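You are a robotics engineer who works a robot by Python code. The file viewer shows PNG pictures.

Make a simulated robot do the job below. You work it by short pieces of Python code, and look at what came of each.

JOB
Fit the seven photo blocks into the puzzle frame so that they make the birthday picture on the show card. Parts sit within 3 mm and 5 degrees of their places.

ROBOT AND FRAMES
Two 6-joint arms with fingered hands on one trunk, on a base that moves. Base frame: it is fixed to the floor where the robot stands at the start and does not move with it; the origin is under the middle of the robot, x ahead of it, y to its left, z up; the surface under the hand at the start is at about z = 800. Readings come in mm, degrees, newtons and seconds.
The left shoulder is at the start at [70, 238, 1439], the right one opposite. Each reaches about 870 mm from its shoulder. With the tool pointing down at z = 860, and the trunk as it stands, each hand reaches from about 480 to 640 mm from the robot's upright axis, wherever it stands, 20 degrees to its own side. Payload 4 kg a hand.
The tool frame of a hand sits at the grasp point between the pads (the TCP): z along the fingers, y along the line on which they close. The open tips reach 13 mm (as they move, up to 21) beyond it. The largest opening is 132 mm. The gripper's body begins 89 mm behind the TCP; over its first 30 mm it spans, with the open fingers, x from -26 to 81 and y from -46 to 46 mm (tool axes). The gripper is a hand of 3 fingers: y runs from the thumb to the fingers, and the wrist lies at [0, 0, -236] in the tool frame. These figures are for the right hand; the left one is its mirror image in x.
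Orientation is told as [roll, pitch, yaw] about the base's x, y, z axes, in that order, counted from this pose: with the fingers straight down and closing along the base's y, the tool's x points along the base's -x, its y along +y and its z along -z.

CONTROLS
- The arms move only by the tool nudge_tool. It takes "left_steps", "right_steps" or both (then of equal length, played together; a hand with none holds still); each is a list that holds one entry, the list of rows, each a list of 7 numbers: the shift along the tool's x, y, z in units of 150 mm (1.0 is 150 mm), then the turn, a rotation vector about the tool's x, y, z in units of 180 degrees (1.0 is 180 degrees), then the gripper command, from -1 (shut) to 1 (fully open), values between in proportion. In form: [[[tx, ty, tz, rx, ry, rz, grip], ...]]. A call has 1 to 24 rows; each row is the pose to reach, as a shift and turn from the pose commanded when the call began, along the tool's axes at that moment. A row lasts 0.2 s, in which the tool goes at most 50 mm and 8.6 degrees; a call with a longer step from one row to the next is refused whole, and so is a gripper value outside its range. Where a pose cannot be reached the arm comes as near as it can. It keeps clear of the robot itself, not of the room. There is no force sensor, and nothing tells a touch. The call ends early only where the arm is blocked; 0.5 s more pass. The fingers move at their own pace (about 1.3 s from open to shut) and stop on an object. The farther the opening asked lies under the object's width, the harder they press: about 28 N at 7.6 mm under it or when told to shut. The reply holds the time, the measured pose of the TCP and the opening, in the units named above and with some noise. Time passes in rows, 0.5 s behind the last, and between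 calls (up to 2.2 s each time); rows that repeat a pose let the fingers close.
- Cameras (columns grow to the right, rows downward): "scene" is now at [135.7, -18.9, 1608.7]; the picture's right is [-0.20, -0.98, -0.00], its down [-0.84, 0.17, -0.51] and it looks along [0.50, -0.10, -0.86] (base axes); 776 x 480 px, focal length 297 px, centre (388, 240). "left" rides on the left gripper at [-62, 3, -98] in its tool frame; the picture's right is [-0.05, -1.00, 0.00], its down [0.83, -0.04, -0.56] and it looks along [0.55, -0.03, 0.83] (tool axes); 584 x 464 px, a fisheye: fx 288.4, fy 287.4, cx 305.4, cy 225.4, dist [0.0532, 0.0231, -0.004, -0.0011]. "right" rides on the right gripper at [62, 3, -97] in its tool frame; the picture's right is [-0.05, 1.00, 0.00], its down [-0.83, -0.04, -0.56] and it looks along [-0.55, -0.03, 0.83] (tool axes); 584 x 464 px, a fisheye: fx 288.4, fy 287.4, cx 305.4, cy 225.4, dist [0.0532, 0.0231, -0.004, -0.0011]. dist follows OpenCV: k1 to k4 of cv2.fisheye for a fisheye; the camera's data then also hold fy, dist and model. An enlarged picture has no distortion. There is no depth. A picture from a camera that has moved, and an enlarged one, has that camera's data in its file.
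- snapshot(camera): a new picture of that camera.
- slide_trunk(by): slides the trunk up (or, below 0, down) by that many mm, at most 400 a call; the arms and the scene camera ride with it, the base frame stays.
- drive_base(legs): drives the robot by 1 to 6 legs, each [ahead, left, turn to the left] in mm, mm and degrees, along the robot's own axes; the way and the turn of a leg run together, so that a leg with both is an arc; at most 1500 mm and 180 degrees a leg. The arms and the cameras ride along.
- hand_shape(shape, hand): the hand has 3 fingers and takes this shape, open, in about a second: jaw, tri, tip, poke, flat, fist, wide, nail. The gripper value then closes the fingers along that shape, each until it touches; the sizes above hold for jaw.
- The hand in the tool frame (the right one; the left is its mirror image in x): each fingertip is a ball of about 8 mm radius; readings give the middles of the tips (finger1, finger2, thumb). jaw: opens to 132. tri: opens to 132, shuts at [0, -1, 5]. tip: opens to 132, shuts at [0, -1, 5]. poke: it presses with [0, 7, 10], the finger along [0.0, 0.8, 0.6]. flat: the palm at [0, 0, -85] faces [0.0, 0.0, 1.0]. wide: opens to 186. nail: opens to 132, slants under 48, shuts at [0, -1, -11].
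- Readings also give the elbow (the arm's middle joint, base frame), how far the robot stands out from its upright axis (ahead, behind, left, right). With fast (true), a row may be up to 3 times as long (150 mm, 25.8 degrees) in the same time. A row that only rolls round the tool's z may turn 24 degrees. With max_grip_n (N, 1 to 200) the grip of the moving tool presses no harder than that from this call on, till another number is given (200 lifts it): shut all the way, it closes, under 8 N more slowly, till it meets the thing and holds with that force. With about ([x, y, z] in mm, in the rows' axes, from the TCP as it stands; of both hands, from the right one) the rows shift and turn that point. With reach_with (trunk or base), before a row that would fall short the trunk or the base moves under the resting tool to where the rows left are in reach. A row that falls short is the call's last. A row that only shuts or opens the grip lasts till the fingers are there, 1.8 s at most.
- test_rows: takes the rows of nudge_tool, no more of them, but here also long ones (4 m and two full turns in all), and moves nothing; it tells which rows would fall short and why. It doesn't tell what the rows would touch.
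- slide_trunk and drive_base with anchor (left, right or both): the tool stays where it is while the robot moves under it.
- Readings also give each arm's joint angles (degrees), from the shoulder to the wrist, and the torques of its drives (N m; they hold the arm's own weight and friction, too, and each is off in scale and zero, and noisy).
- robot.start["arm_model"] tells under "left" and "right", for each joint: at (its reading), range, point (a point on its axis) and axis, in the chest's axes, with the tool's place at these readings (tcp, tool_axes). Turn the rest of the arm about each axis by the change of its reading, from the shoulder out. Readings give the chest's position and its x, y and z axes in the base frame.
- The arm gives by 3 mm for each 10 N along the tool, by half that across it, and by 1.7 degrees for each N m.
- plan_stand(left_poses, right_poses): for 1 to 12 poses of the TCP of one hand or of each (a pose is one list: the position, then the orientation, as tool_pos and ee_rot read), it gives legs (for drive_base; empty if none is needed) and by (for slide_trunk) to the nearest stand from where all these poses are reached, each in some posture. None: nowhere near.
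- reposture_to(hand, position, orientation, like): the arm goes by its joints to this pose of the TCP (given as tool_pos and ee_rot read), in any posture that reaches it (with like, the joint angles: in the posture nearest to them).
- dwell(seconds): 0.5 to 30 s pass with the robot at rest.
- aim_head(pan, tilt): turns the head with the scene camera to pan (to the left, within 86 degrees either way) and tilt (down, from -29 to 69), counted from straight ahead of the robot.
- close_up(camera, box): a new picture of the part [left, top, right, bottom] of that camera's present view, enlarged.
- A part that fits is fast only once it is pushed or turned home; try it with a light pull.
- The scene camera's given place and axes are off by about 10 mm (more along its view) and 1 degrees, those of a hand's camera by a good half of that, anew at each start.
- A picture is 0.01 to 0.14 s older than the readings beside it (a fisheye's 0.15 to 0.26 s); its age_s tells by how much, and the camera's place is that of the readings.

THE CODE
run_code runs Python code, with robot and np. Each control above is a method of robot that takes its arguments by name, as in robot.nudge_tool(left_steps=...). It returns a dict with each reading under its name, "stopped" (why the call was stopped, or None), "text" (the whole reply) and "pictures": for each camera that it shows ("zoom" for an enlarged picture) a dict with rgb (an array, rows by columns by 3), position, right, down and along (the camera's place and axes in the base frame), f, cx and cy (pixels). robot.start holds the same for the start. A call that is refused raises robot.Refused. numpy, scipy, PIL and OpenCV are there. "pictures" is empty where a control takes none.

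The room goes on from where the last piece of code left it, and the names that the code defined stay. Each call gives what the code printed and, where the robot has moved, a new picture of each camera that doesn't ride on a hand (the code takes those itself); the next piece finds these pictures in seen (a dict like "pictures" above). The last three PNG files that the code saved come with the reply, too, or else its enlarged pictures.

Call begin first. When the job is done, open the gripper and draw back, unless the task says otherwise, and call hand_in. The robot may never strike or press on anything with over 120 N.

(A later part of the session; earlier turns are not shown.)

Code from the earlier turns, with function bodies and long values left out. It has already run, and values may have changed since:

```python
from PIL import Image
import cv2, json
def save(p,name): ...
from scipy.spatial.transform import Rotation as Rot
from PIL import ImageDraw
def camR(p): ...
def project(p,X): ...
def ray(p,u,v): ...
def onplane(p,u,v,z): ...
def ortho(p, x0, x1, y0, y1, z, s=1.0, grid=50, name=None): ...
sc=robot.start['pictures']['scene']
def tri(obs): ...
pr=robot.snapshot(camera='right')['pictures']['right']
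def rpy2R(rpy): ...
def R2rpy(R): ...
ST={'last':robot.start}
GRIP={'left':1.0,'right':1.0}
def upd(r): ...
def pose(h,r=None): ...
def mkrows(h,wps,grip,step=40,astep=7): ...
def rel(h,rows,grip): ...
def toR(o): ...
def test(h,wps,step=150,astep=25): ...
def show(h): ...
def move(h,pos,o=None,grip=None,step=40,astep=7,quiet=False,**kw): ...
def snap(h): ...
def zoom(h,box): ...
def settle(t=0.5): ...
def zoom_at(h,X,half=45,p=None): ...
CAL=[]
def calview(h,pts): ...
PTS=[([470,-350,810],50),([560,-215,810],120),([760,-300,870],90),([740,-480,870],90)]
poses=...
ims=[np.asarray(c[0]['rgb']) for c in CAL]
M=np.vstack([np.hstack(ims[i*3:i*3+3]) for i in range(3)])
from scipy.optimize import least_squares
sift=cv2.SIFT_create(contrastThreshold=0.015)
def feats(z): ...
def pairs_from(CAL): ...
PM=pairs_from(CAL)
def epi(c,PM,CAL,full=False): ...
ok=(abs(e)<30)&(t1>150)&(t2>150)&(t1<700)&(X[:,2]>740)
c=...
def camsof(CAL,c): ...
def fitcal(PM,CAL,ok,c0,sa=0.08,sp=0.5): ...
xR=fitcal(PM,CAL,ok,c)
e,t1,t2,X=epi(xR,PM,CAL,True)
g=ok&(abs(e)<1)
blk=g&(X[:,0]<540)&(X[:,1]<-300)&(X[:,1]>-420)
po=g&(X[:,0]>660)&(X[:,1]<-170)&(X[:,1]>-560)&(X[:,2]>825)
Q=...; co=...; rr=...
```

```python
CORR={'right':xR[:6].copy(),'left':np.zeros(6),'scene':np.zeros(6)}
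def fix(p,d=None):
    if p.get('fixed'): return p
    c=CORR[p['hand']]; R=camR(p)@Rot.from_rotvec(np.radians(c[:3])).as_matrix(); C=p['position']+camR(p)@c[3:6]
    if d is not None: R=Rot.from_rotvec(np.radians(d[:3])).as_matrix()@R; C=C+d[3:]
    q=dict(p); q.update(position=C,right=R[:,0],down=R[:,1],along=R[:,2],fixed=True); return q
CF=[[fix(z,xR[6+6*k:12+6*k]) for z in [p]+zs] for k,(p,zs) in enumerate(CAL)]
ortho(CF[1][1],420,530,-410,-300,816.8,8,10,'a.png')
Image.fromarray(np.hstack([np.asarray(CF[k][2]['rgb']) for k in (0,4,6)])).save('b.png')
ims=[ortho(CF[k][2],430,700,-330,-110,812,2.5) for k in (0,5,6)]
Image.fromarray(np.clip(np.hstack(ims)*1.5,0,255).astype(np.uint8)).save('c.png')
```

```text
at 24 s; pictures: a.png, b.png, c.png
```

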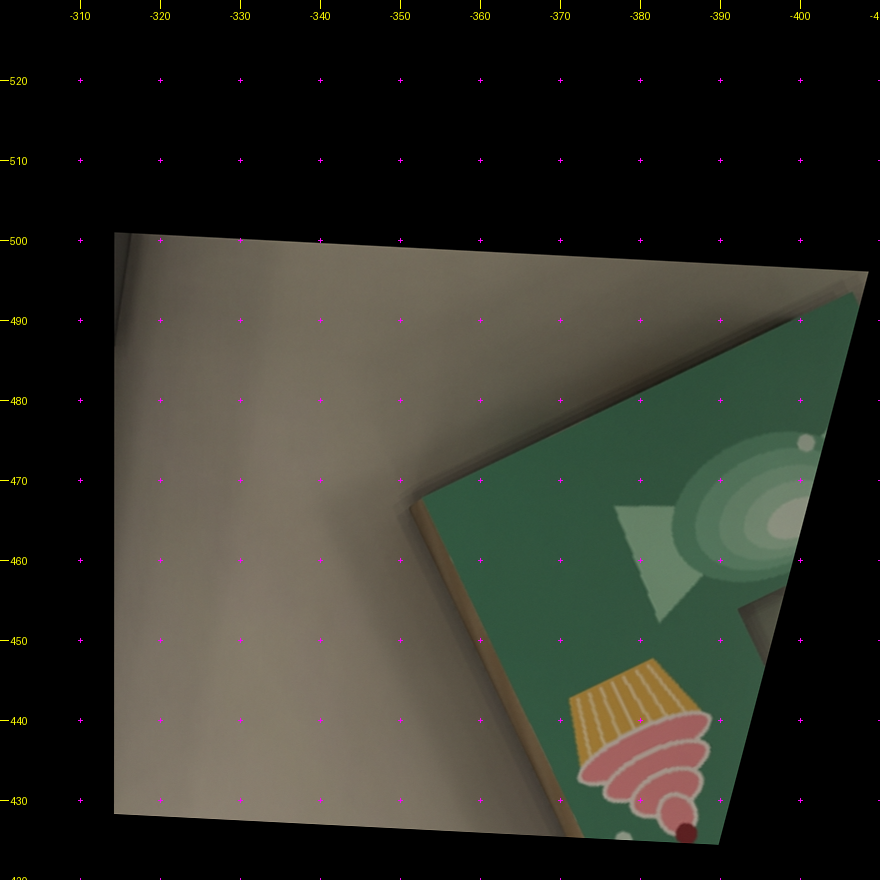

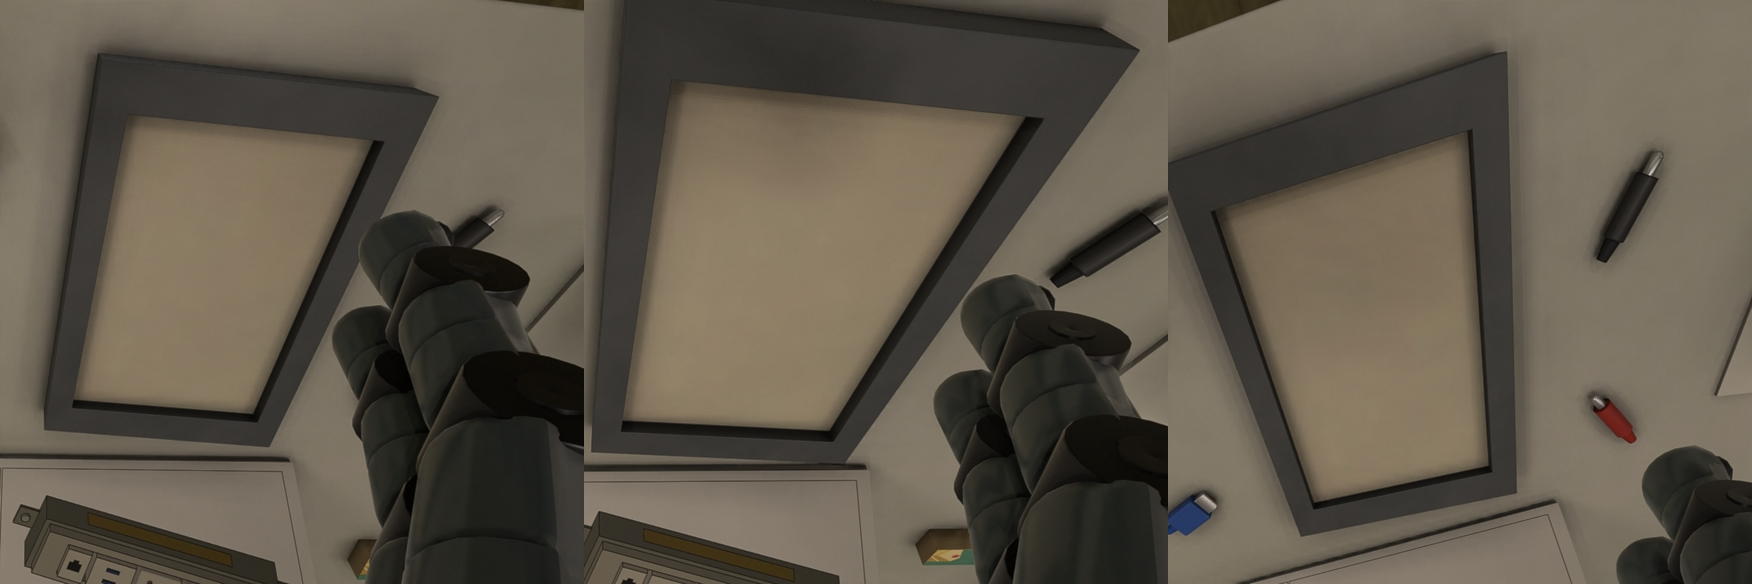

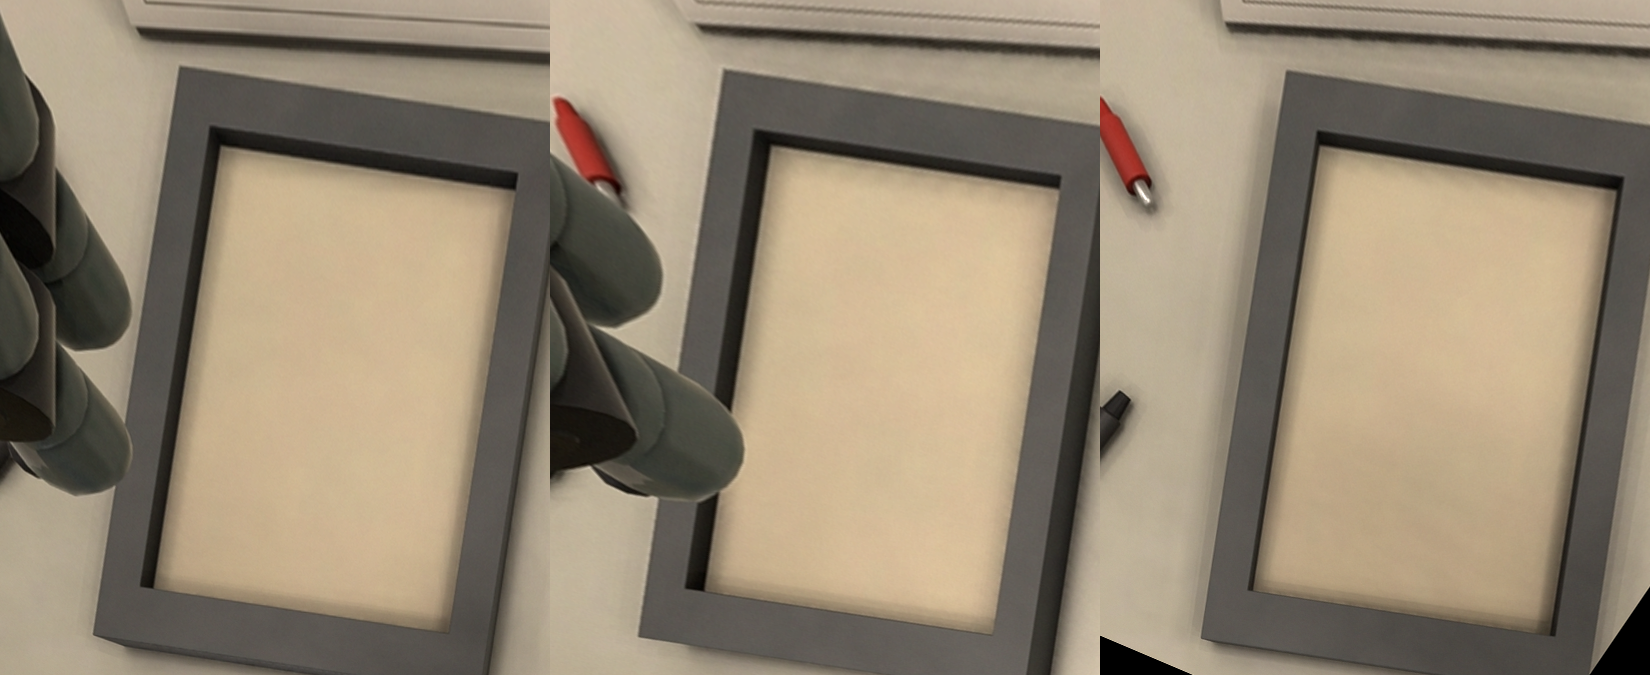

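```python
a,b,c6=CF[0][2],CF[4][2],CF[6][2]
NR=tri([(a,127,114),(b,88,79),(c6,43,211)]);NL=tri([(a,384,141),(b,460,119),(c6,304,130)]);FL=tri([(a,259,422),(b,251,441),(c6,323,471)]);FR=tri([(a,72,406),(b,38,430),(c6,144,508)])
for q in (NR,NL,FL,FR): print(q)
print('floor FL',tri([(a,252,413),(b,245,431),(c6,320,466)]))
print('outer NL',tri([(a,438,97),(b,555,50),(c6,338,51)]))
def zon(p,u,v,xy):
    d=ray(p,u,v); C=p['position']; t=((np.array(xy[:2])-C[:2])@d[:2])/(d[:2]@d[:2]); return (C+t*d).round(1)
o=tri([(a,438,97),(b,555,50),(c6,338,51)])[0]
print('table',zon(b,521,29,o),zon(a,417,88,o))
print('floor',zon(b,245,431,FL[0]),zon(a,252,413,FL[0]))
print(np.linalg.norm(NR[0]-NL[0]),np.linalg.norm(FR[0]-FL[0]),np.linalg.norm(FL[0]-NL[0]),np.linalg.norm(FR[0]-NR[0]))
ims=[ortho(CF[k][0],400,510,-440,-330,816.8,4) for k in (0,1,4,7)]
Image.fromarray(np.clip(np.hstack(ims)*1.5,0,255).astype(np.uint8)).save('c.png')
```

```text
(array([ 445. , -290.5,  817.8]), array([0.2, 0.1, 0.2]))
(array([ 463.1, -170.6,  819. ]), array([0.2, 0.1, 0.1]))
(array([ 639.9, -197.8,  820.7]), array([0.4, 0.5, 0.4]))
(array([ 622.2, -317.4,  819.4]), array([0.3, 0.6, 0.3]))
floor FL (array([ 642. , -198.4,  811.4]), array([0.5, 0.3, 0.2]))
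outer NL (array([ 444.1, -152.5,  819.1]), array([0.2, 0.1, 0.3]))
table [ 443.8 -152.4  801.2] [ 443.8 -152.4  802.3]
floor [ 640.3 -198.9  812.8] [ 640.6 -199.2  812.2]
121.26442182272591 120.90963567888207 178.8881494118601 179.23730080538485
at 24 s; pictures: c.png
```

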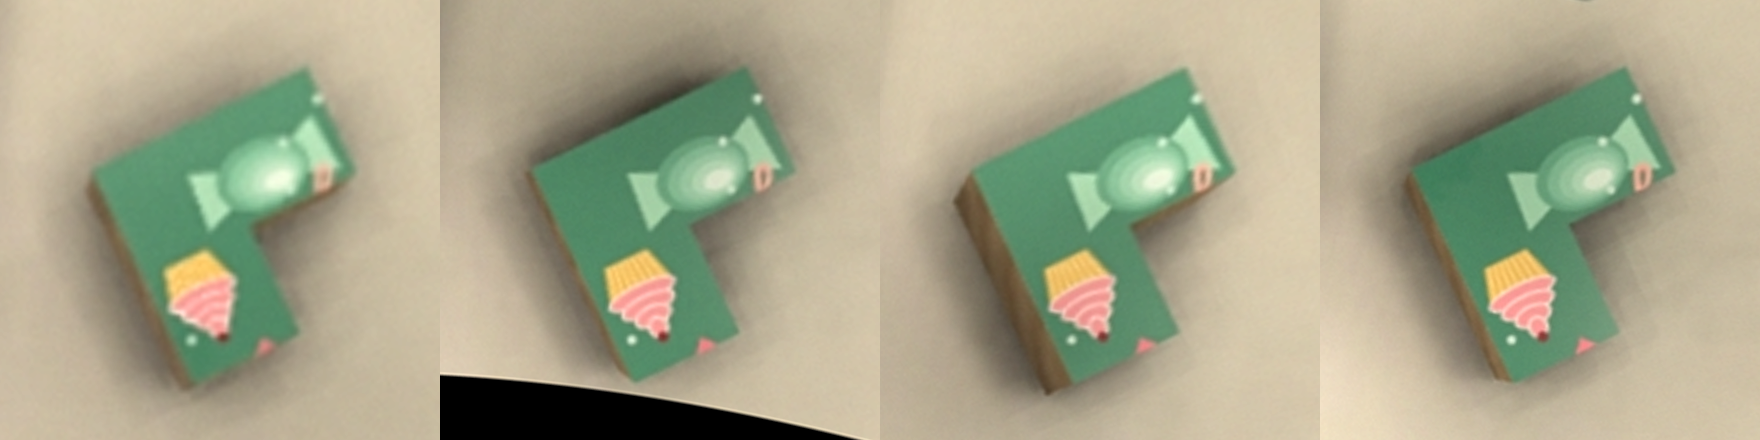

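```python
zc=zoom('scene',[282,188,362,272]); save(zc,'a.png')
g=np.asarray(zc['rgb']).astype(np.uint8)
hsv=cv2.cvtColor(g,cv2.COLOR_RGB2HSV); m=((hsv[...,0]>55)&(hsv[...,0]<95)&(hsv[...,1]>70)).astype(np.uint8)
cs,_=cv2.findContours(m,cv2.RETR_EXTERNAL,cv2.CHAIN_APPROX_NONE); cc=max(cs,key=cv2.contourArea)
q=cv2.approxPolyDP(cv2.convexHull(cc),8,True)[:,0]; print(q)
q=q.astype(np.float32); s_=q.sum(1); d_=q[:,0]-q[:,1]
src=np.float32([q[s_.argmin()],q[d_.argmax()],q[s_.argmax()],q[d_.argmin()]])
CARD=cv2.warpPerspective(g,cv2.getPerspectiveTransform(src,np.float32([[0,0],[480,0],[480,720],[0,720]])),(480,720),flags=cv2.INTER_CUBIC)
I=Image.fromarray(CARD); d=ImageDraw.Draw(I)
for i in range(1,4): d.line([(i*120,0),(i*120,720)],fill=(255,255,255))
for i in range(1,6): d.line([(0,i*120),(480,i*120)],fill=(255,255,255))
I.save('b.png')
print(test('left',[([500,300,1050],[0,0,0]),([430,480,1100],[0,0,0])])['text'])
```

```text
[[217  36]
 [550  62]
 [558 453]
 [273 429]]
left hand would fall short: row 1, 2, 3 (row 1: joint 5 at its end (1 is at the shoulder); short by 32.0 mm and 0.0 degrees; another posture of the arm reaches the last pose; with reach_with the robot looks for a place from which the rows are in reach)
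left fingertips at the last pose, as now bent (base frame): [[441.0, 553.0, 1097.0], [417.0, 553.0, 1097.0], [429.0, 404.0, 1097.0]]
at 24 s; pictures: scene, a.png, b.png
```

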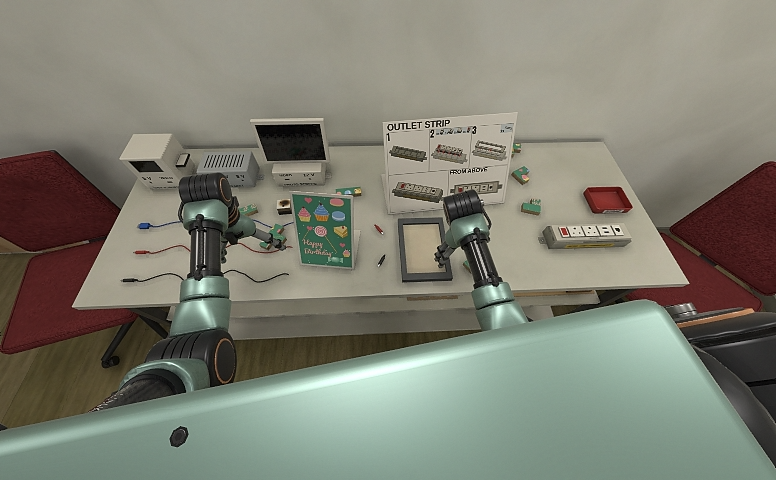

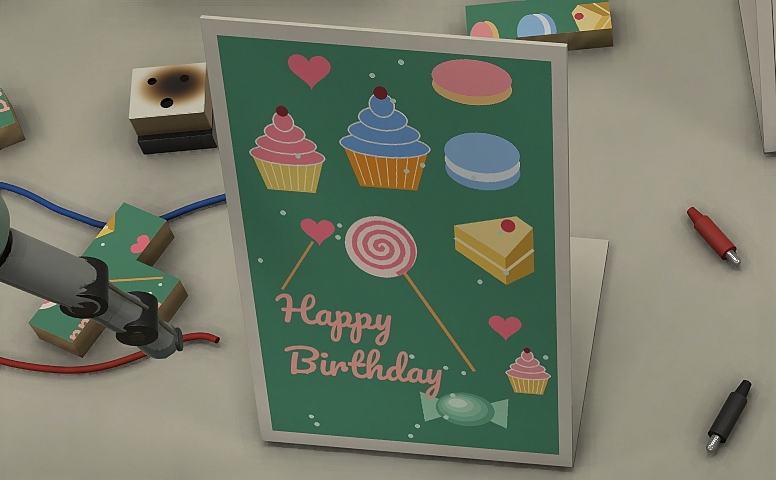

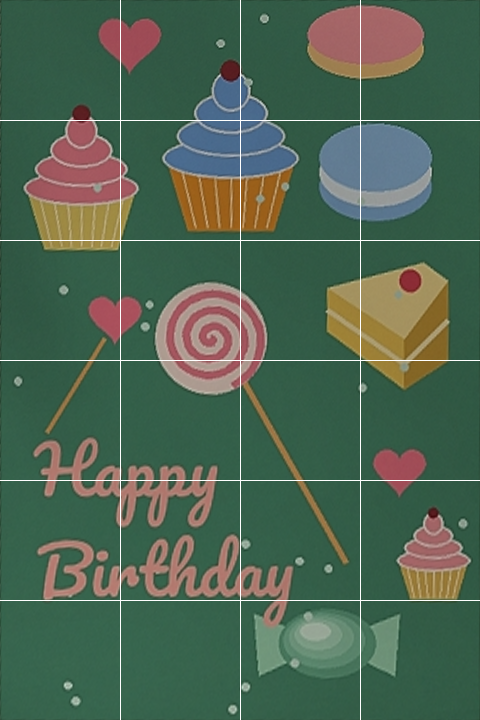

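```python
print(test('left',[([543,420,980],[0,0,0]),([543,420,980],[0,0,-90]),([543,420,980],[0,0,-179])])['text'])
move('left',[543,420,980],[0,0,0])
move('left',[543,420,980],[0,0,-90])
move('left',[543,420,980],[0,0,-180]); settle()
p=snap('left'); save(p,'a.png')
save(zoom('scene',[225,185,305,265]),'b.png')
```

```text
every row is in reach
left fingertips at the last pose, as now bent (base frame): [[532.0, 345.0, 977.0], [556.0, 346.0, 977.0], [541.0, 495.0, 978.0]]
left t 26.1 [540.6, 420.5, 981.5] [0.0, 0.3, -0.1] w 131.9 q [26.5, 24.2, 0.0, 72.3, 21.7, -100.3, 82.6]
left t 29.1 [544.5, 418.8, 981.4] [0.4, 0.2, -90.0] w 131.9 q [26.7, 23.8, 0.0, 72.0, 21.3, -99.6, -7.4]
left t 32.2 [543.1, 420.8, 979.0] [-0.1, 0.1, 179.9] w 131.9 q [26.8, 23.9, 0.0, 71.5, 21.5, -99.5, -97.6]
at 33 s; pictures: scene, a.png, b.png
```

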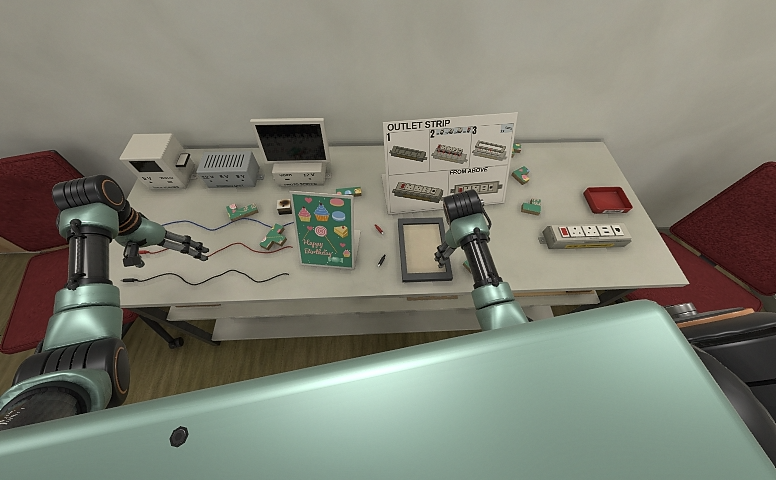

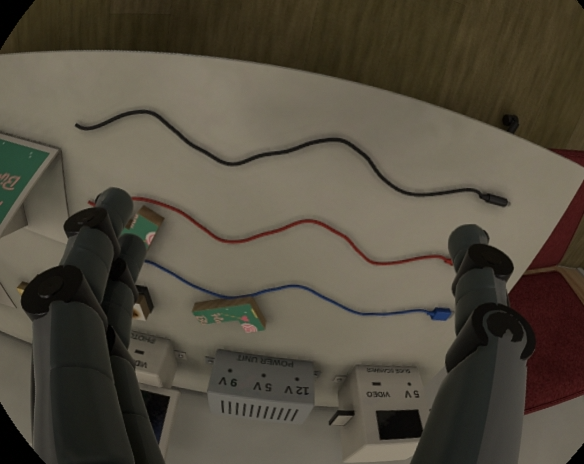

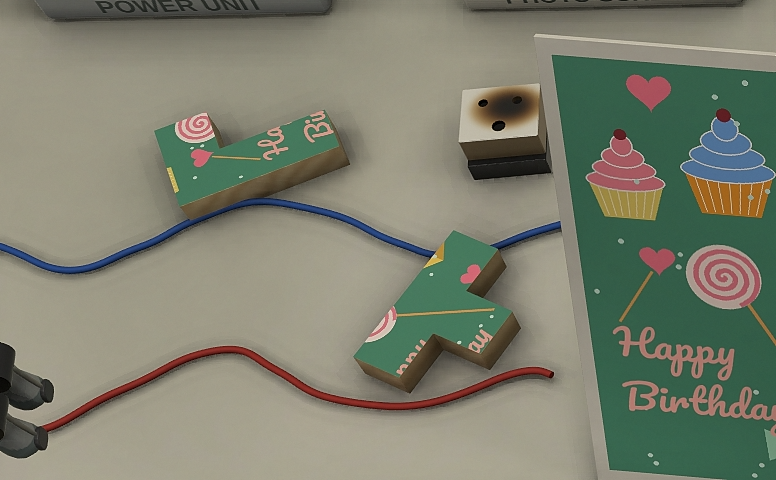

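```python
move('right',[470,-400,960],[0,0,0])
def grip(h,g,n=1,**kw):
    GRIP[h]=g
    return upd(robot.nudge_tool(**{h+'_steps':[[[0,0,0,0,0,0,float(g)]]*n]},**kw))
SH={}; ims=[]
for shp in ('jaw','tri','tip','nail'):
    upd(robot.hand_shape(shape=shp,hand='right')); SH[shp]=[]
    for gq in (1,0.5,0.1,-0.1,-0.3,-0.45,-0.56,-0.7):
        r=grip('right',gq); SH[shp].append((gq,r['right_grip_width'],r['right_fingertips']))
        print(shp,gq,r['right_grip_width'],r['right_fingertips'])
        if gq==-0.56:
            settle(); ims.append(np.asarray(snap('right')['rgb']))
Image.fromarray(np.clip(np.vstack([np.hstack(ims[:2]),np.hstack(ims[2:])])*1.5,0,255).astype(np.uint8)).save('a.png')
```

```text
right t 34.4 [470.6, -399.1, 959.0] [0.0, 0.5, 0.0] w 132.2 q [11.2, 27.1, 0.0, 89.1, 27.0, -100.6, -90.4]
jaw 1 132.2 [[11.8, 73.8, 5.0], [-12.4, 74.2, 4.8], [0.2, -74.5, 4.6]]
jaw 0.5 93.9 [[12.8, 54.8, 5.9], [-12.3, 54.8, 5.8], [-0.4, -56.6, 4.7]]
jaw 0.1 71.5 [[11.1, 44.8, 5.5], [-12.5, 43.8, 4.5], [0.2, -44.5, 4.0]]
jaw -0.1 58.3 [[11.7, 36.8, 5.3], [-12.2, 37.0, 6.9], [-0.3, -37.5, 4.2]]
jaw -0.3 42.8 [[11.7, 28.7, 4.8], [-12.4, 28.8, 5.2], [-0.5, -30.5, 3.9]]
jaw -0.45 34.9 [[12.5, 24.2, 4.6], [-12.1, 25.2, 5.0], [0.2, -25.9, 3.5]]
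jaw -0.56 29.5 [[11.8, 20.4, 4.6], [-11.6, 20.5, 4.7], [0.2, -23.1, 4.5]]
jaw -0.7 18.1 [[11.8, 17.1, 4.8], [-12.1, 17.0, 4.7], [0.4, -18.3, 3.6]]
tri 1 131.2 [[11.9, 73.5, 4.7], [-11.4, 73.0, 5.0], [-0.1, -74.8, 4.0]]
tri 0.5 97.0 [[12.4, 55.5, 5.5], [-11.9, 55.9, 5.5], [0.3, -57.7, 4.8]]
tri 0.1 64.8 [[11.6, 39.5, 5.0], [-12.4, 39.7, 4.5], [-0.5, -41.9, 3.7]]
tri -0.1 59.3 [[11.8, 38.4, 4.1], [-12.0, 37.7, 5.6], [0.1, -38.4, 4.1]]
tri -0.3 42.4 [[11.8, 30.6, 4.8], [-11.6, 30.4, 4.7], [-0.3, -29.7, 4.1]]
tri -0.45 35.6 [[12.3, 25.1, 4.7], [-12.2, 25.6, 4.6], [-0.1, -26.8, 4.1]]
tri -0.56 27.6 [[12.3, 20.8, 4.5], [-12.4, 20.1, 4.9], [-0.4, -21.5, 2.8]]
tri -0.7 18.7 [[12.4, 14.7, 5.1], [-12.0, 15.2, 4.8], [-0.2, -15.5, 3.4]]
tip 1 130.6 [[11.4, 73.1, 4.5], [-11.6, 73.0, 4.9], [0.1, -75.3, 4.1]]
tip 0.5 98.4 [[12.0, 57.6, 5.6], [-12.6, 57.3, 5.7], [-0.5, -57.6, 5.4]]
tip 0.1 73.1 [[11.9, 43.8, 5.3], [-11.2, 43.8, 4.7], [0.3, -45.9, 4.4]]
tip -0.1 55.3 [[11.8, 36.4, 4.5], [-12.0, 35.8, 5.0], [0.1, -35.4, 3.9]]
tip -0.3 45.2 [[12.3, 30.2, 4.8], [-12.2, 30.3, 4.8], [0.1, -32.2, 4.0]]
tip -0.45 36.1 [[12.1, 24.5, 4.9], [-12.3, 25.2, 4.7], [-0.1, -26.1, 3.7]]
tip -0.56 28.4 [[11.6, 21.6, 5.1], [-12.2, 21.9, 5.0], [0.4, -22.2, 4.3]]
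tip -0.7 19.6 [[12.5, 17.5, 5.3], [-12.0, 17.6, 4.6], [-0.1, -17.3, 4.0]]
nail 1 131.7 [[11.8, 74.0, 6.7], [-12.4, 73.5, 5.7], [-0.1, -74.8, 4.3]]
nail 0.5 97.4 [[12.1, 57.1, 6.1], [-11.9, 57.6, 6.1], [0.2, -58.0, 4.3]]
nail 0.1 72.1 [[12.2, 41.9, 4.8], [-12.6, 41.8, 5.2], [-0.4, -45.2, 4.4]]
nail -0.1 60.5 [[11.8, 35.7, -2.8], [-11.6, 34.6, -3.2], [0.5, -35.4, -3.9]]
nail -0.3 48.5 [[11.8, 31.1, -11.1], [-12.1, 31.2, -11.2], [-0.4, -33.2, -11.9]]
nail -0.45 35.7 [[12.6, 23.7, -11.8], [-11.3, 24.3, -10.8], [-0.2, -25.9, -12.0]]
nail -0.56 28.9 [[11.8, 21.9, -11.2], [-11.9, 22.3, -10.6], [-0.6, -24.2, -11.8]]
nail -0.7 17.0 [[12.0, 17.1, -11.4], [-11.7, 17.1, -11.1], [0.2, -18.7, -11.6]]
at 74 s; pictures: scene, a.png
```

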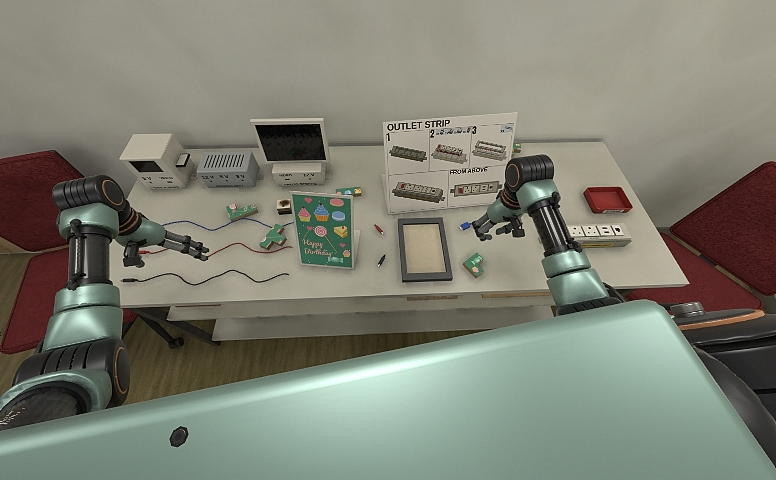

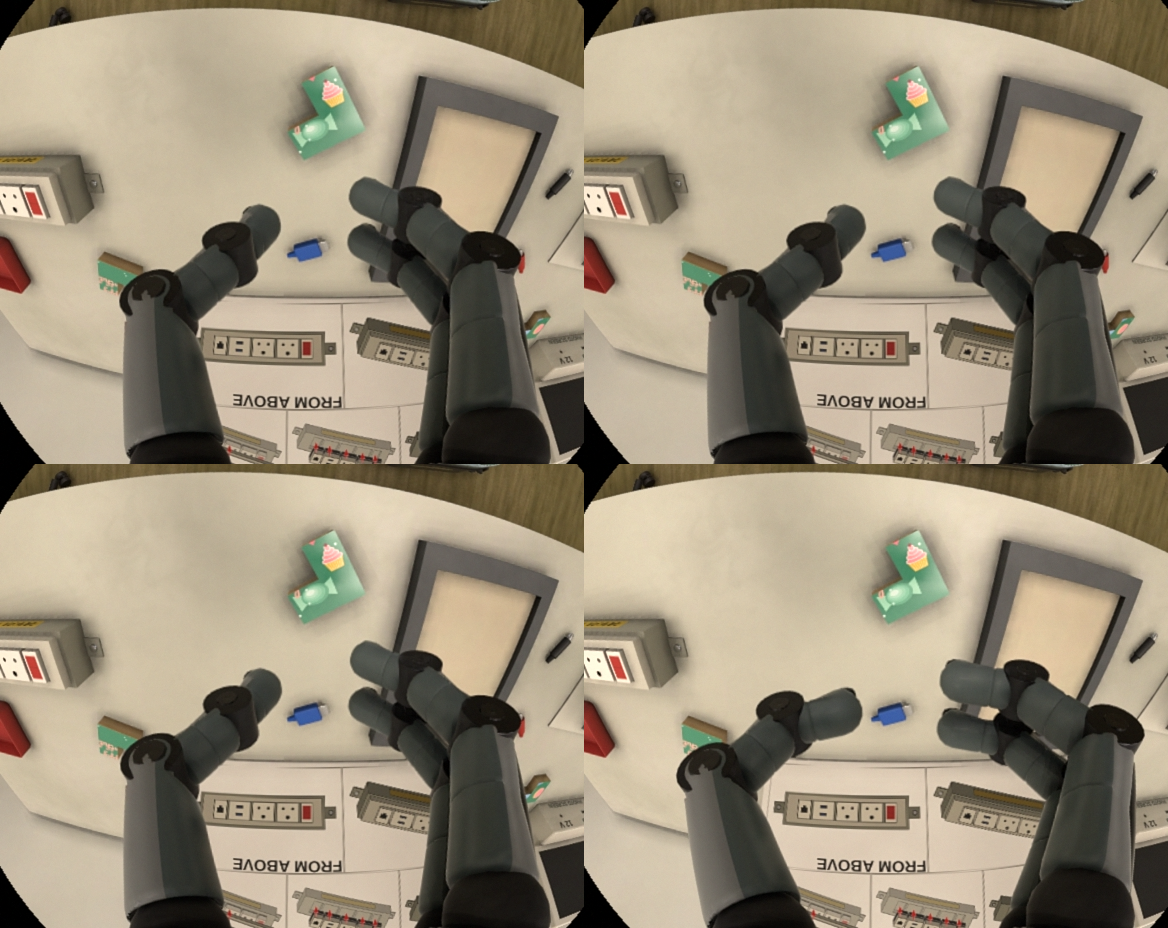

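```python
grip('right',-0.45); settle()
z1=zoom('right',[190,170,430,330]); 
z1s=zoom('scene',[455,195,545,255])
upd(robot.hand_shape(shape='jaw',hand='right')); grip('right',-0.45); settle()
z2=zoom('right',[190,170,430,330]); z2s=zoom('scene',[455,195,545,255])
def bright(z,k=1.8): return np.clip(np.asarray(z['rgb'] if isinstance(z,dict) else z).astype(float)*k,0,255).astype(np.uint8)
Image.fromarray(np.vstack([bright(z1,2.2),bright(z2,2.2)])).save('a.png')
Image.fromarray(np.vstack([bright(z1s,1.5),bright(z2s,1.5)])).save('b.png')
print(ST['last']['right_fingertips'])
```

```text
[[11.2, 27.0, 5.0], [-10.9, 25.9, 5.3], [-0.5, -26.7, 3.7]]
at 80 s; pictures: scene, a.png, b.png
```

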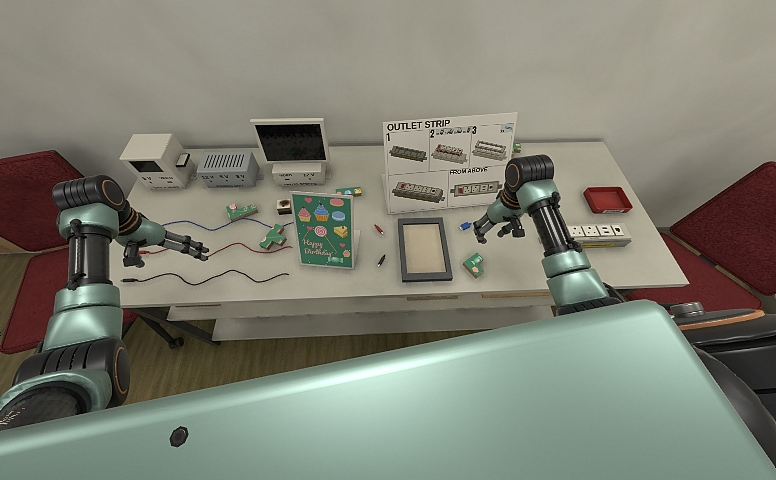

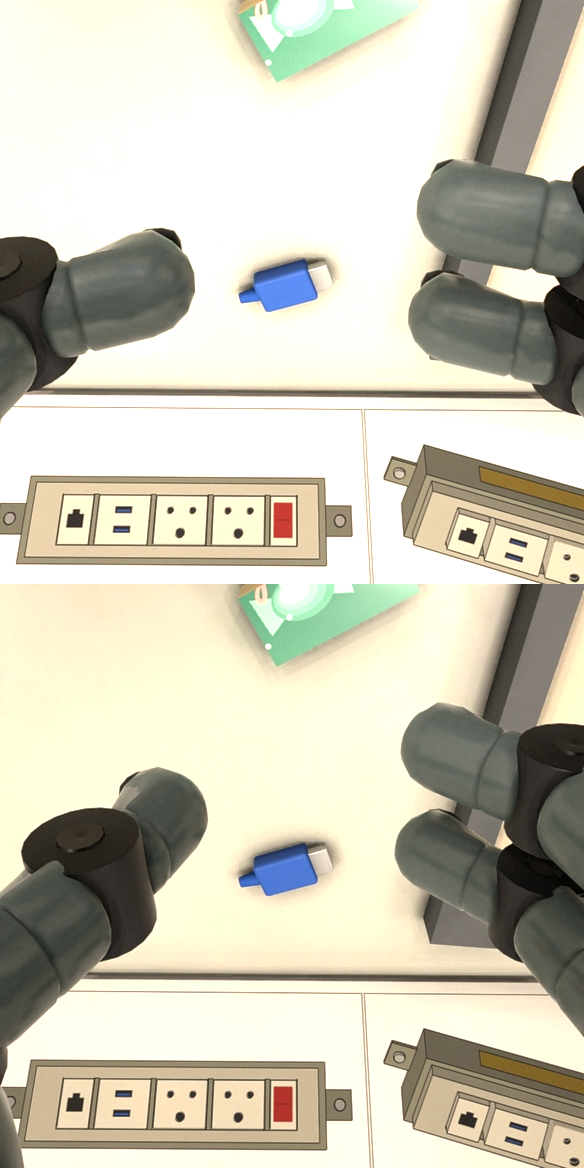

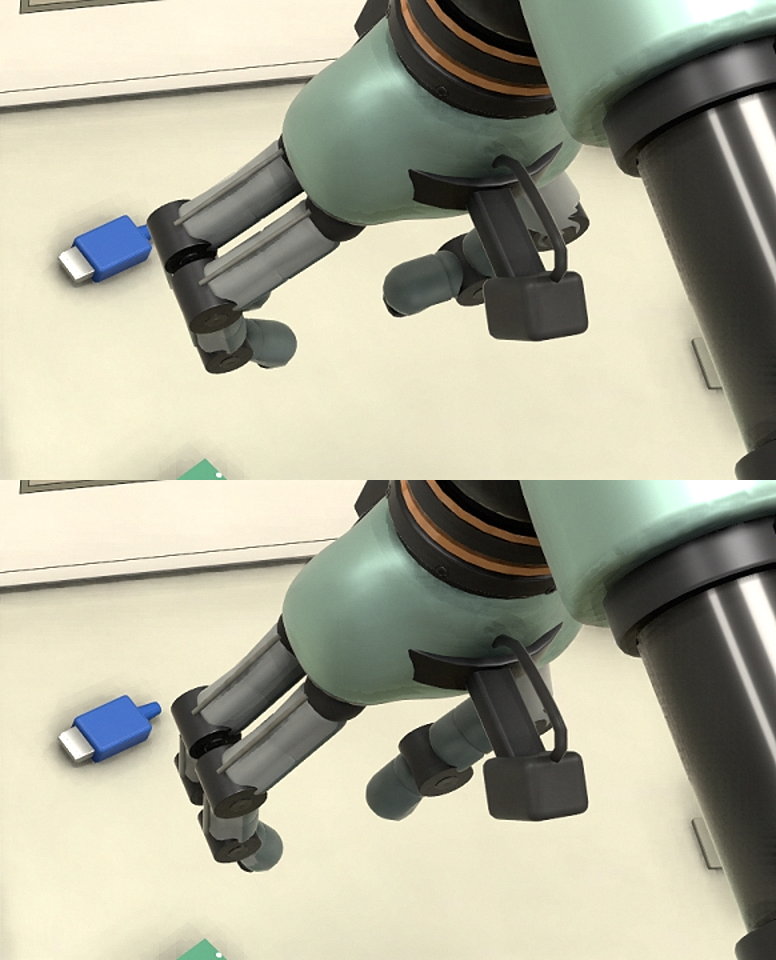

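```python
import time
print(test('left',[([400,560,1000],[0,0,-180])])['text'])
move('left',[400,560,1000],[0,0,-180]); settle(); u1=snap('left')
move('left',[400,560,1000],[0,0,-90]); settle(); u2=snap('left')
move('left',[400,560,1000],[0,0,-120]); settle(); u3=snap('left')
move('left',[480,480,1000],[0,0,-60]); move('left',[480,480,1000],[0,0,30]); settle(); u4=snap('left')
Image.fromarray(np.vstack([np.hstack([bright(u1),bright(u2)]),np.hstack([bright(u3),bright(u4)])])).save('a.png')
```

```text
every row is in reach
left fingertips at the last pose, as now bent (base frame): [[388.0, 486.0, 995.0], [412.0, 486.0, 995.0], [400.0, 635.0, 997.0]]
left t 81.3 [402.4, 561.4, 1000.6] [0.3, 0.2, -179.9] w 131.9 q [-4.1, 61.3, 0.0, 86.9, 61.7, -84.3, -92.7]
left t 84.9 [400.1, 560.2, 999.7] [-0.1, 0.3, -89.9] w 131.9 q [-4.9, 61.6, 0.0, 87.4, 61.5, -83.7, -2.2]
left t 86.7 [399.8, 559.3, 998.1] [-0.2, 0.0, -120.4] w 131.9 q [-4.6, 61.3, 0.0, 87.3, 61.4, -84.1, -32.7]
left t 89.6 [480.0, 478.7, 1000.7] [-0.1, -0.1, -60.0] w 131.9 q [15.4, 38.8, 0.0, 83.4, 38.1, -100.1, 25.9]
left t 92.5 [480.5, 481.1, 1000.7] [0.0, -0.2, 30.3] w 131.9 q [15.3, 38.9, 0.0, 83.3, 38.0, -99.8, 116.1]
at 93 s; pictures: scene, a.png
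```

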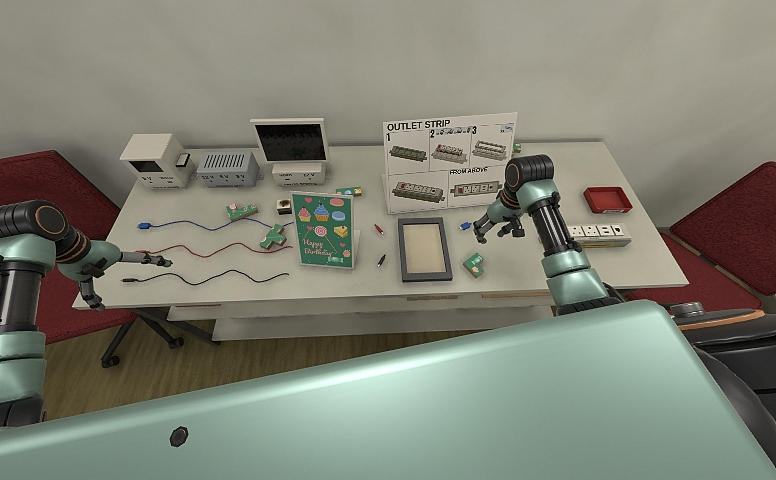

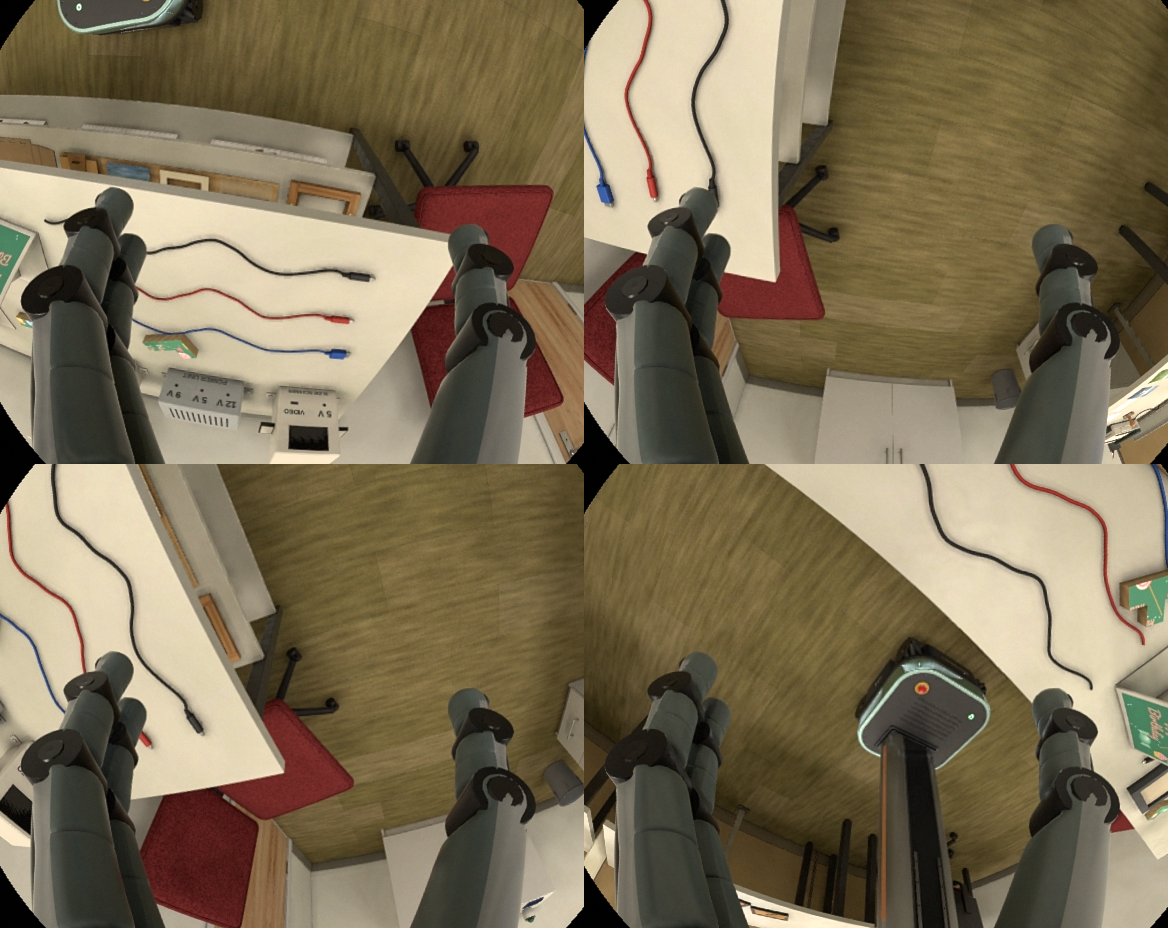

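```python
print('low shelf',tri([(u1,352,132),(u2,246,122),(u3,275,146),(sc,213,340)]))
print('mid shelf',tri([(u1,374,173),(u3,240,198),(sc,168,322)]))
print('leg foot',tri([(u1,354,128),(u3,280,141),(sc,219,344)]))
print('table corner',tri([(u2,194,280),(u3,283,309),(sc,72,308)]))
print('table edge',[onplane(CF[0][0],u,v,801).round() for u,v in ((100,52),(200,45),(400,56),(500,80))])
print('table edge',[onplane(u1,u,v,801).round() for u,v in ((0,163),(200,194),(400,228))])
for z in (100,200,300): print(z,[onplane(u1,u,v,z).round() for u,v in ((0,95),(200,108),(340,130))])
print('base',[[onplane(u4,u-584,v-464,z).round() for u,v in ((912,638),(985,685),(857,715),(990,715),(905,662))] for z in (50,200)])
print('base',[[onplane(u1,u,v,z).round() for u,v in ((70,33),(170,20),(198,22))] for z in (50,200)])
print('stop button',tri([(u4,922-584,688-464),(fix(pr),486,7)]))
```

```text
low shelf (array([585.4, 716.1, 195.1]), array([ 9.9,  9.1,  3.7, 17.4]))
mid shelf (array([597.8, 706.3, 537.3]), array([26.5, 34.2,  9.9]))
leg foot (array([594.6, 736. ,  92.7]), array([ 8.6,  7.3, 15.6]))
table corner (array([541.2, 760.2, 839.6]), array([ 7.9,  4.7, 12.2]))
table edge [array([ 348., -536.,  801.]), array([ 363., -427.,  801.]), array([ 384., -246.,  801.]), array([ 399., -136.,  801.])]
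table edge [array([451., 100., 801.]), array([500., 437., 801.]), array([536., 688., 801.])]
100 [array([ 385., -801.,  100.]), array([531., 194., 100.]), array([596., 689., 100.])]
200 [array([ 380., -665.,  200.]), array([512., 230., 200.]), array([570., 676., 200.])]
300 [array([ 376., -529.,  300.]), array([493., 267., 300.]), array([545., 663., 300.])]
base [[array([201., 192.,  50.]), array([ 202., -210.,   50.]), array([-255.,  181.,   50.]), array([  90., -355.,   50.]), array([ 97., 154.,  50.])], [array([249., 239., 200.]), array([ 249., -106.,  200.]), array([-142.,  229.,  200.]), array([ 153., -230.,  200.]), array([160., 206., 200.])]]
base [[array([ 202., -357.,   50.]), array([217.,  82.,  50.]), array([233., 185.,  50.])], [array([ 221., -227.,  200.]), array([235., 150., 200.]), array([248., 238., 200.])]]
Traceback (most recent call last):
  File "code18", line 11, in <module>
    print('stop button',tri([(u4,922-584,688-464),(fix(pr),486,7)]))
                                                   ~~~^^^^
  File "code11", line 5, in fix
    c=CORR[p['hand']]; R=camR(p)@Rot.from_rotvec(np.radians(c[:3])).as_matrix(); C=p['position']+camR(p)@c[3:6]
           ~^^^^^^^^
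KeyError: 'hand'
at 93 s; pictures: none, as the robot has not moved
```

```python
TH=np.radians(-8.6); TA=np.array([np.cos(TH),np.sin(TH)]); TB=np.array([-np.sin(TH),np.cos(TH)]); TO=np.array([420.,0])
def toT(X): d=np.asarray(X,float)[:2]-TO; return np.array([d@TA,d@TB]).round(1)
def fromT(a,b,z): return np.r_[TO+a*TA+b*TB,z]
move('left',[480,480,1000],[0,0,-90]); move('left',[420,520,1100],[0,0,-90])
grip('right',1)
print(test('right',[([520,-600,1000],[0,0,-15])])['text'])
move('right',[520,-600,1000],[0,0,-15]); settle()
p=fix(snap('right')); save(p,'a.png')
z=fix(zoom_at('right',[780,-700,817],70)); 
Image.fromarray(bright(z)).save('b.png')
ortho(p,350,1000,-900,-450,817,1.3,50,'c.png');
```

```text
left t 96.9 [481.2, 478.9, 1000.7] [0.0, 0.1, -90.4] w 131.9 q [15.3, 38.8, 0.0, 83.4, 37.8, -99.9, -4.6]
left t 98.1 [416.8, 522.2, 1098.2] [0.0, -0.2, -89.8] w 131.9 q [-0.5, 70.6, 0.0, 98.9, 70.9, -92.3, 8.6]
every row is in reach
right fingertips at the last pose, as now bent (base frame): [[526.0, -527.0, 995.0], [549.0, -533.0, 995.0], [499.0, -673.0, 996.0]]
right t 101.0 [518.9, -600.6, 1000.3] [-0.1, 0.1, -15.2] w 130.5 q [37.2, 40.2, 0.0, 45.5, 31.0, -90.3, -101.7]
at 101 s; pictures: scene, a.png, b.png, c.png
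```

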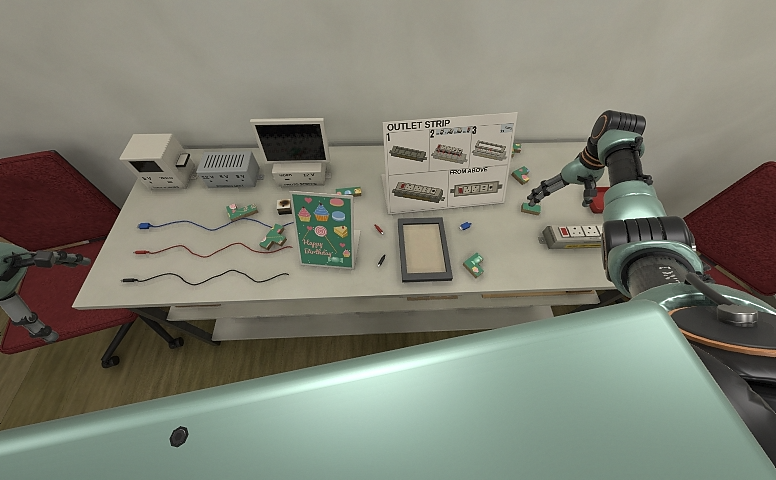

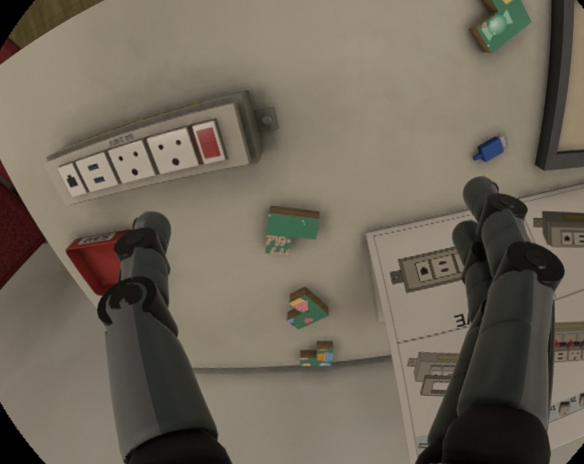

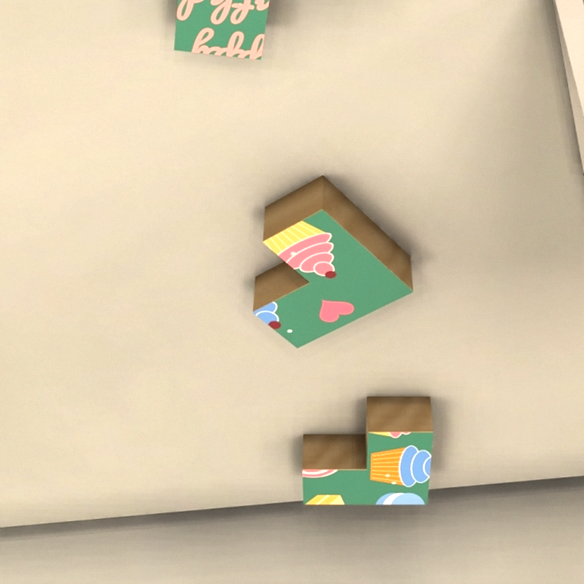

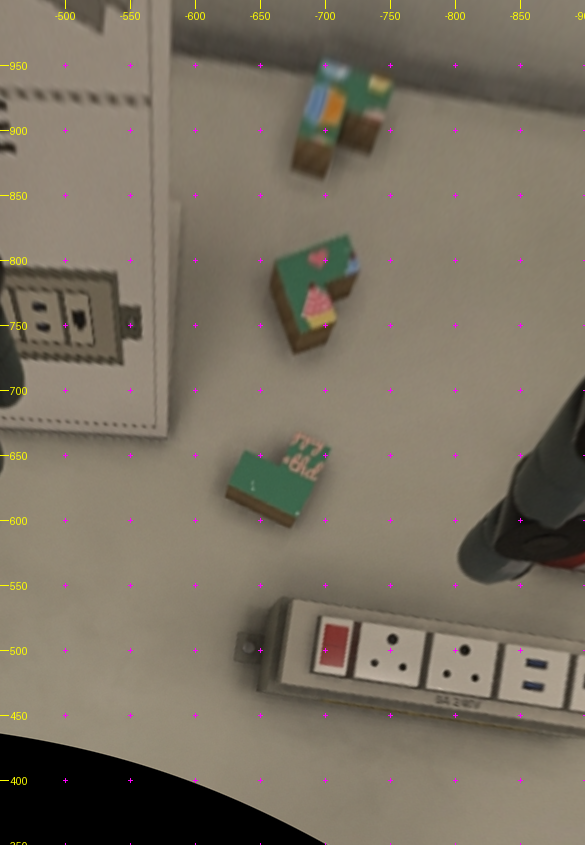

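```python
AM=robot.start['arm_model']
def fk(h,q):
    m=AM[h]; R=np.eye(3); t=np.zeros(3); pts=[]
    for i in range(7):
        ax=np.array(m['axis'][i]); pt=np.array(m['point'][i]); pts.append(R@pt+t)
        if np.linalg.norm(ax)<0.5: continue
        Ri=Rot.from_rotvec(ax/np.linalg.norm(ax)*np.radians(q[i]-m['at'][i])).as_matrix()
        t=t+R@(pt-Ri@pt); R=R@Ri
    return R@np.array(m['tcp'])+t, R@np.array(m['tool_axes']).T, np.array(pts)
def chest(r=None):
    r=r or ST['last']; return np.array(r['chest position']),np.array(r['chest axes']).T
r=ST['last']; cp,cR=chest(); P_,R_,pts=fk('right',r['right_joint angles']); print(cp+cR@P_,R2rpy(cR@R_),r['right_tool_pos'],r['right_ee_rot'],cp+cR@pts[3],r['right_elbow'])
def ik(h,P,R,ch,q0):
    cp,cR=ch; m=AM[h]; idx=[0,1,3,4,5,6]; lo=np.array([m['range'][i][0] for i in idx])+1; hi=np.array([m['range'][i][1] for i in idx])-1
    def full(x): q=np.zeros(7); q[idx]=x; return q
    def f(x):
        p,Rr,_=fk(h,full(x)); return np.r_[cp+cR@p-P,200*Rot.from_matrix(R.T@cR@Rr).as_rotvec()]
    s=least_squares(f,np.clip(np.array(q0,float)[idx],lo+.01,hi-.01),bounds=(lo,hi),max_nfev=60)
    return full(s.x),np.linalg.norm(s.fun)
def stand(a,b,head,z): return fromT(a,b,z),Rot.from_euler('z',head-8.6,degrees=True).as_matrix()
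for nm,(u,v,z) in dict(chairR1=(660,230,470),chairR2=(628,297,470),chairR3=(740,181,850),chairL=(135,318,470),chairL2=(0,352,470),castL=(108,362,30),castL2=(178,343,30),tabR=(688,284,800),tabRfar=(603,139,800),tabLfar=(150,150,800)).items(): print(nm,toT(onplane(sc,u,v,z)))
ims=[]
for pan,tilt in ((-80,50),(80,50),(-45,60)):
    r=upd(robot.aim_head(pan=pan,tilt=tilt)); ims.append(snap('scene'))
Image.fromarray(np.vstack([np.asarray(p['rgb']) for p in ims])).save('a.png'); LOOK=ims
```

```text
[ 517.98895141 -600.50365006 1004.49014158] [ -0.13180291  -0.16062141 -15.24833052] [519.4, -600.6, 1000.2] [-0.1, 0.1, -15.1] [ 242.80496766 -443.51928503 1264.38064648] [243.9, -441.0, 1262.4]
chairR1 [  390.3 -1338.8]
chairR2 [   86.1 -1043.4]
chairR3 [  344.5 -1285.5]
chairL [105.3 898.3]
chairL2 [   3.9 1342.5]
castL [  35.2 1318.5]
castL2 [109.5 998.8]
tabR [   9.8 -951.9]
tabRfar [ 629.1 -967.9]
tabLfar [662.9 814.8]
at 109 s; pictures: scene, a.png
```

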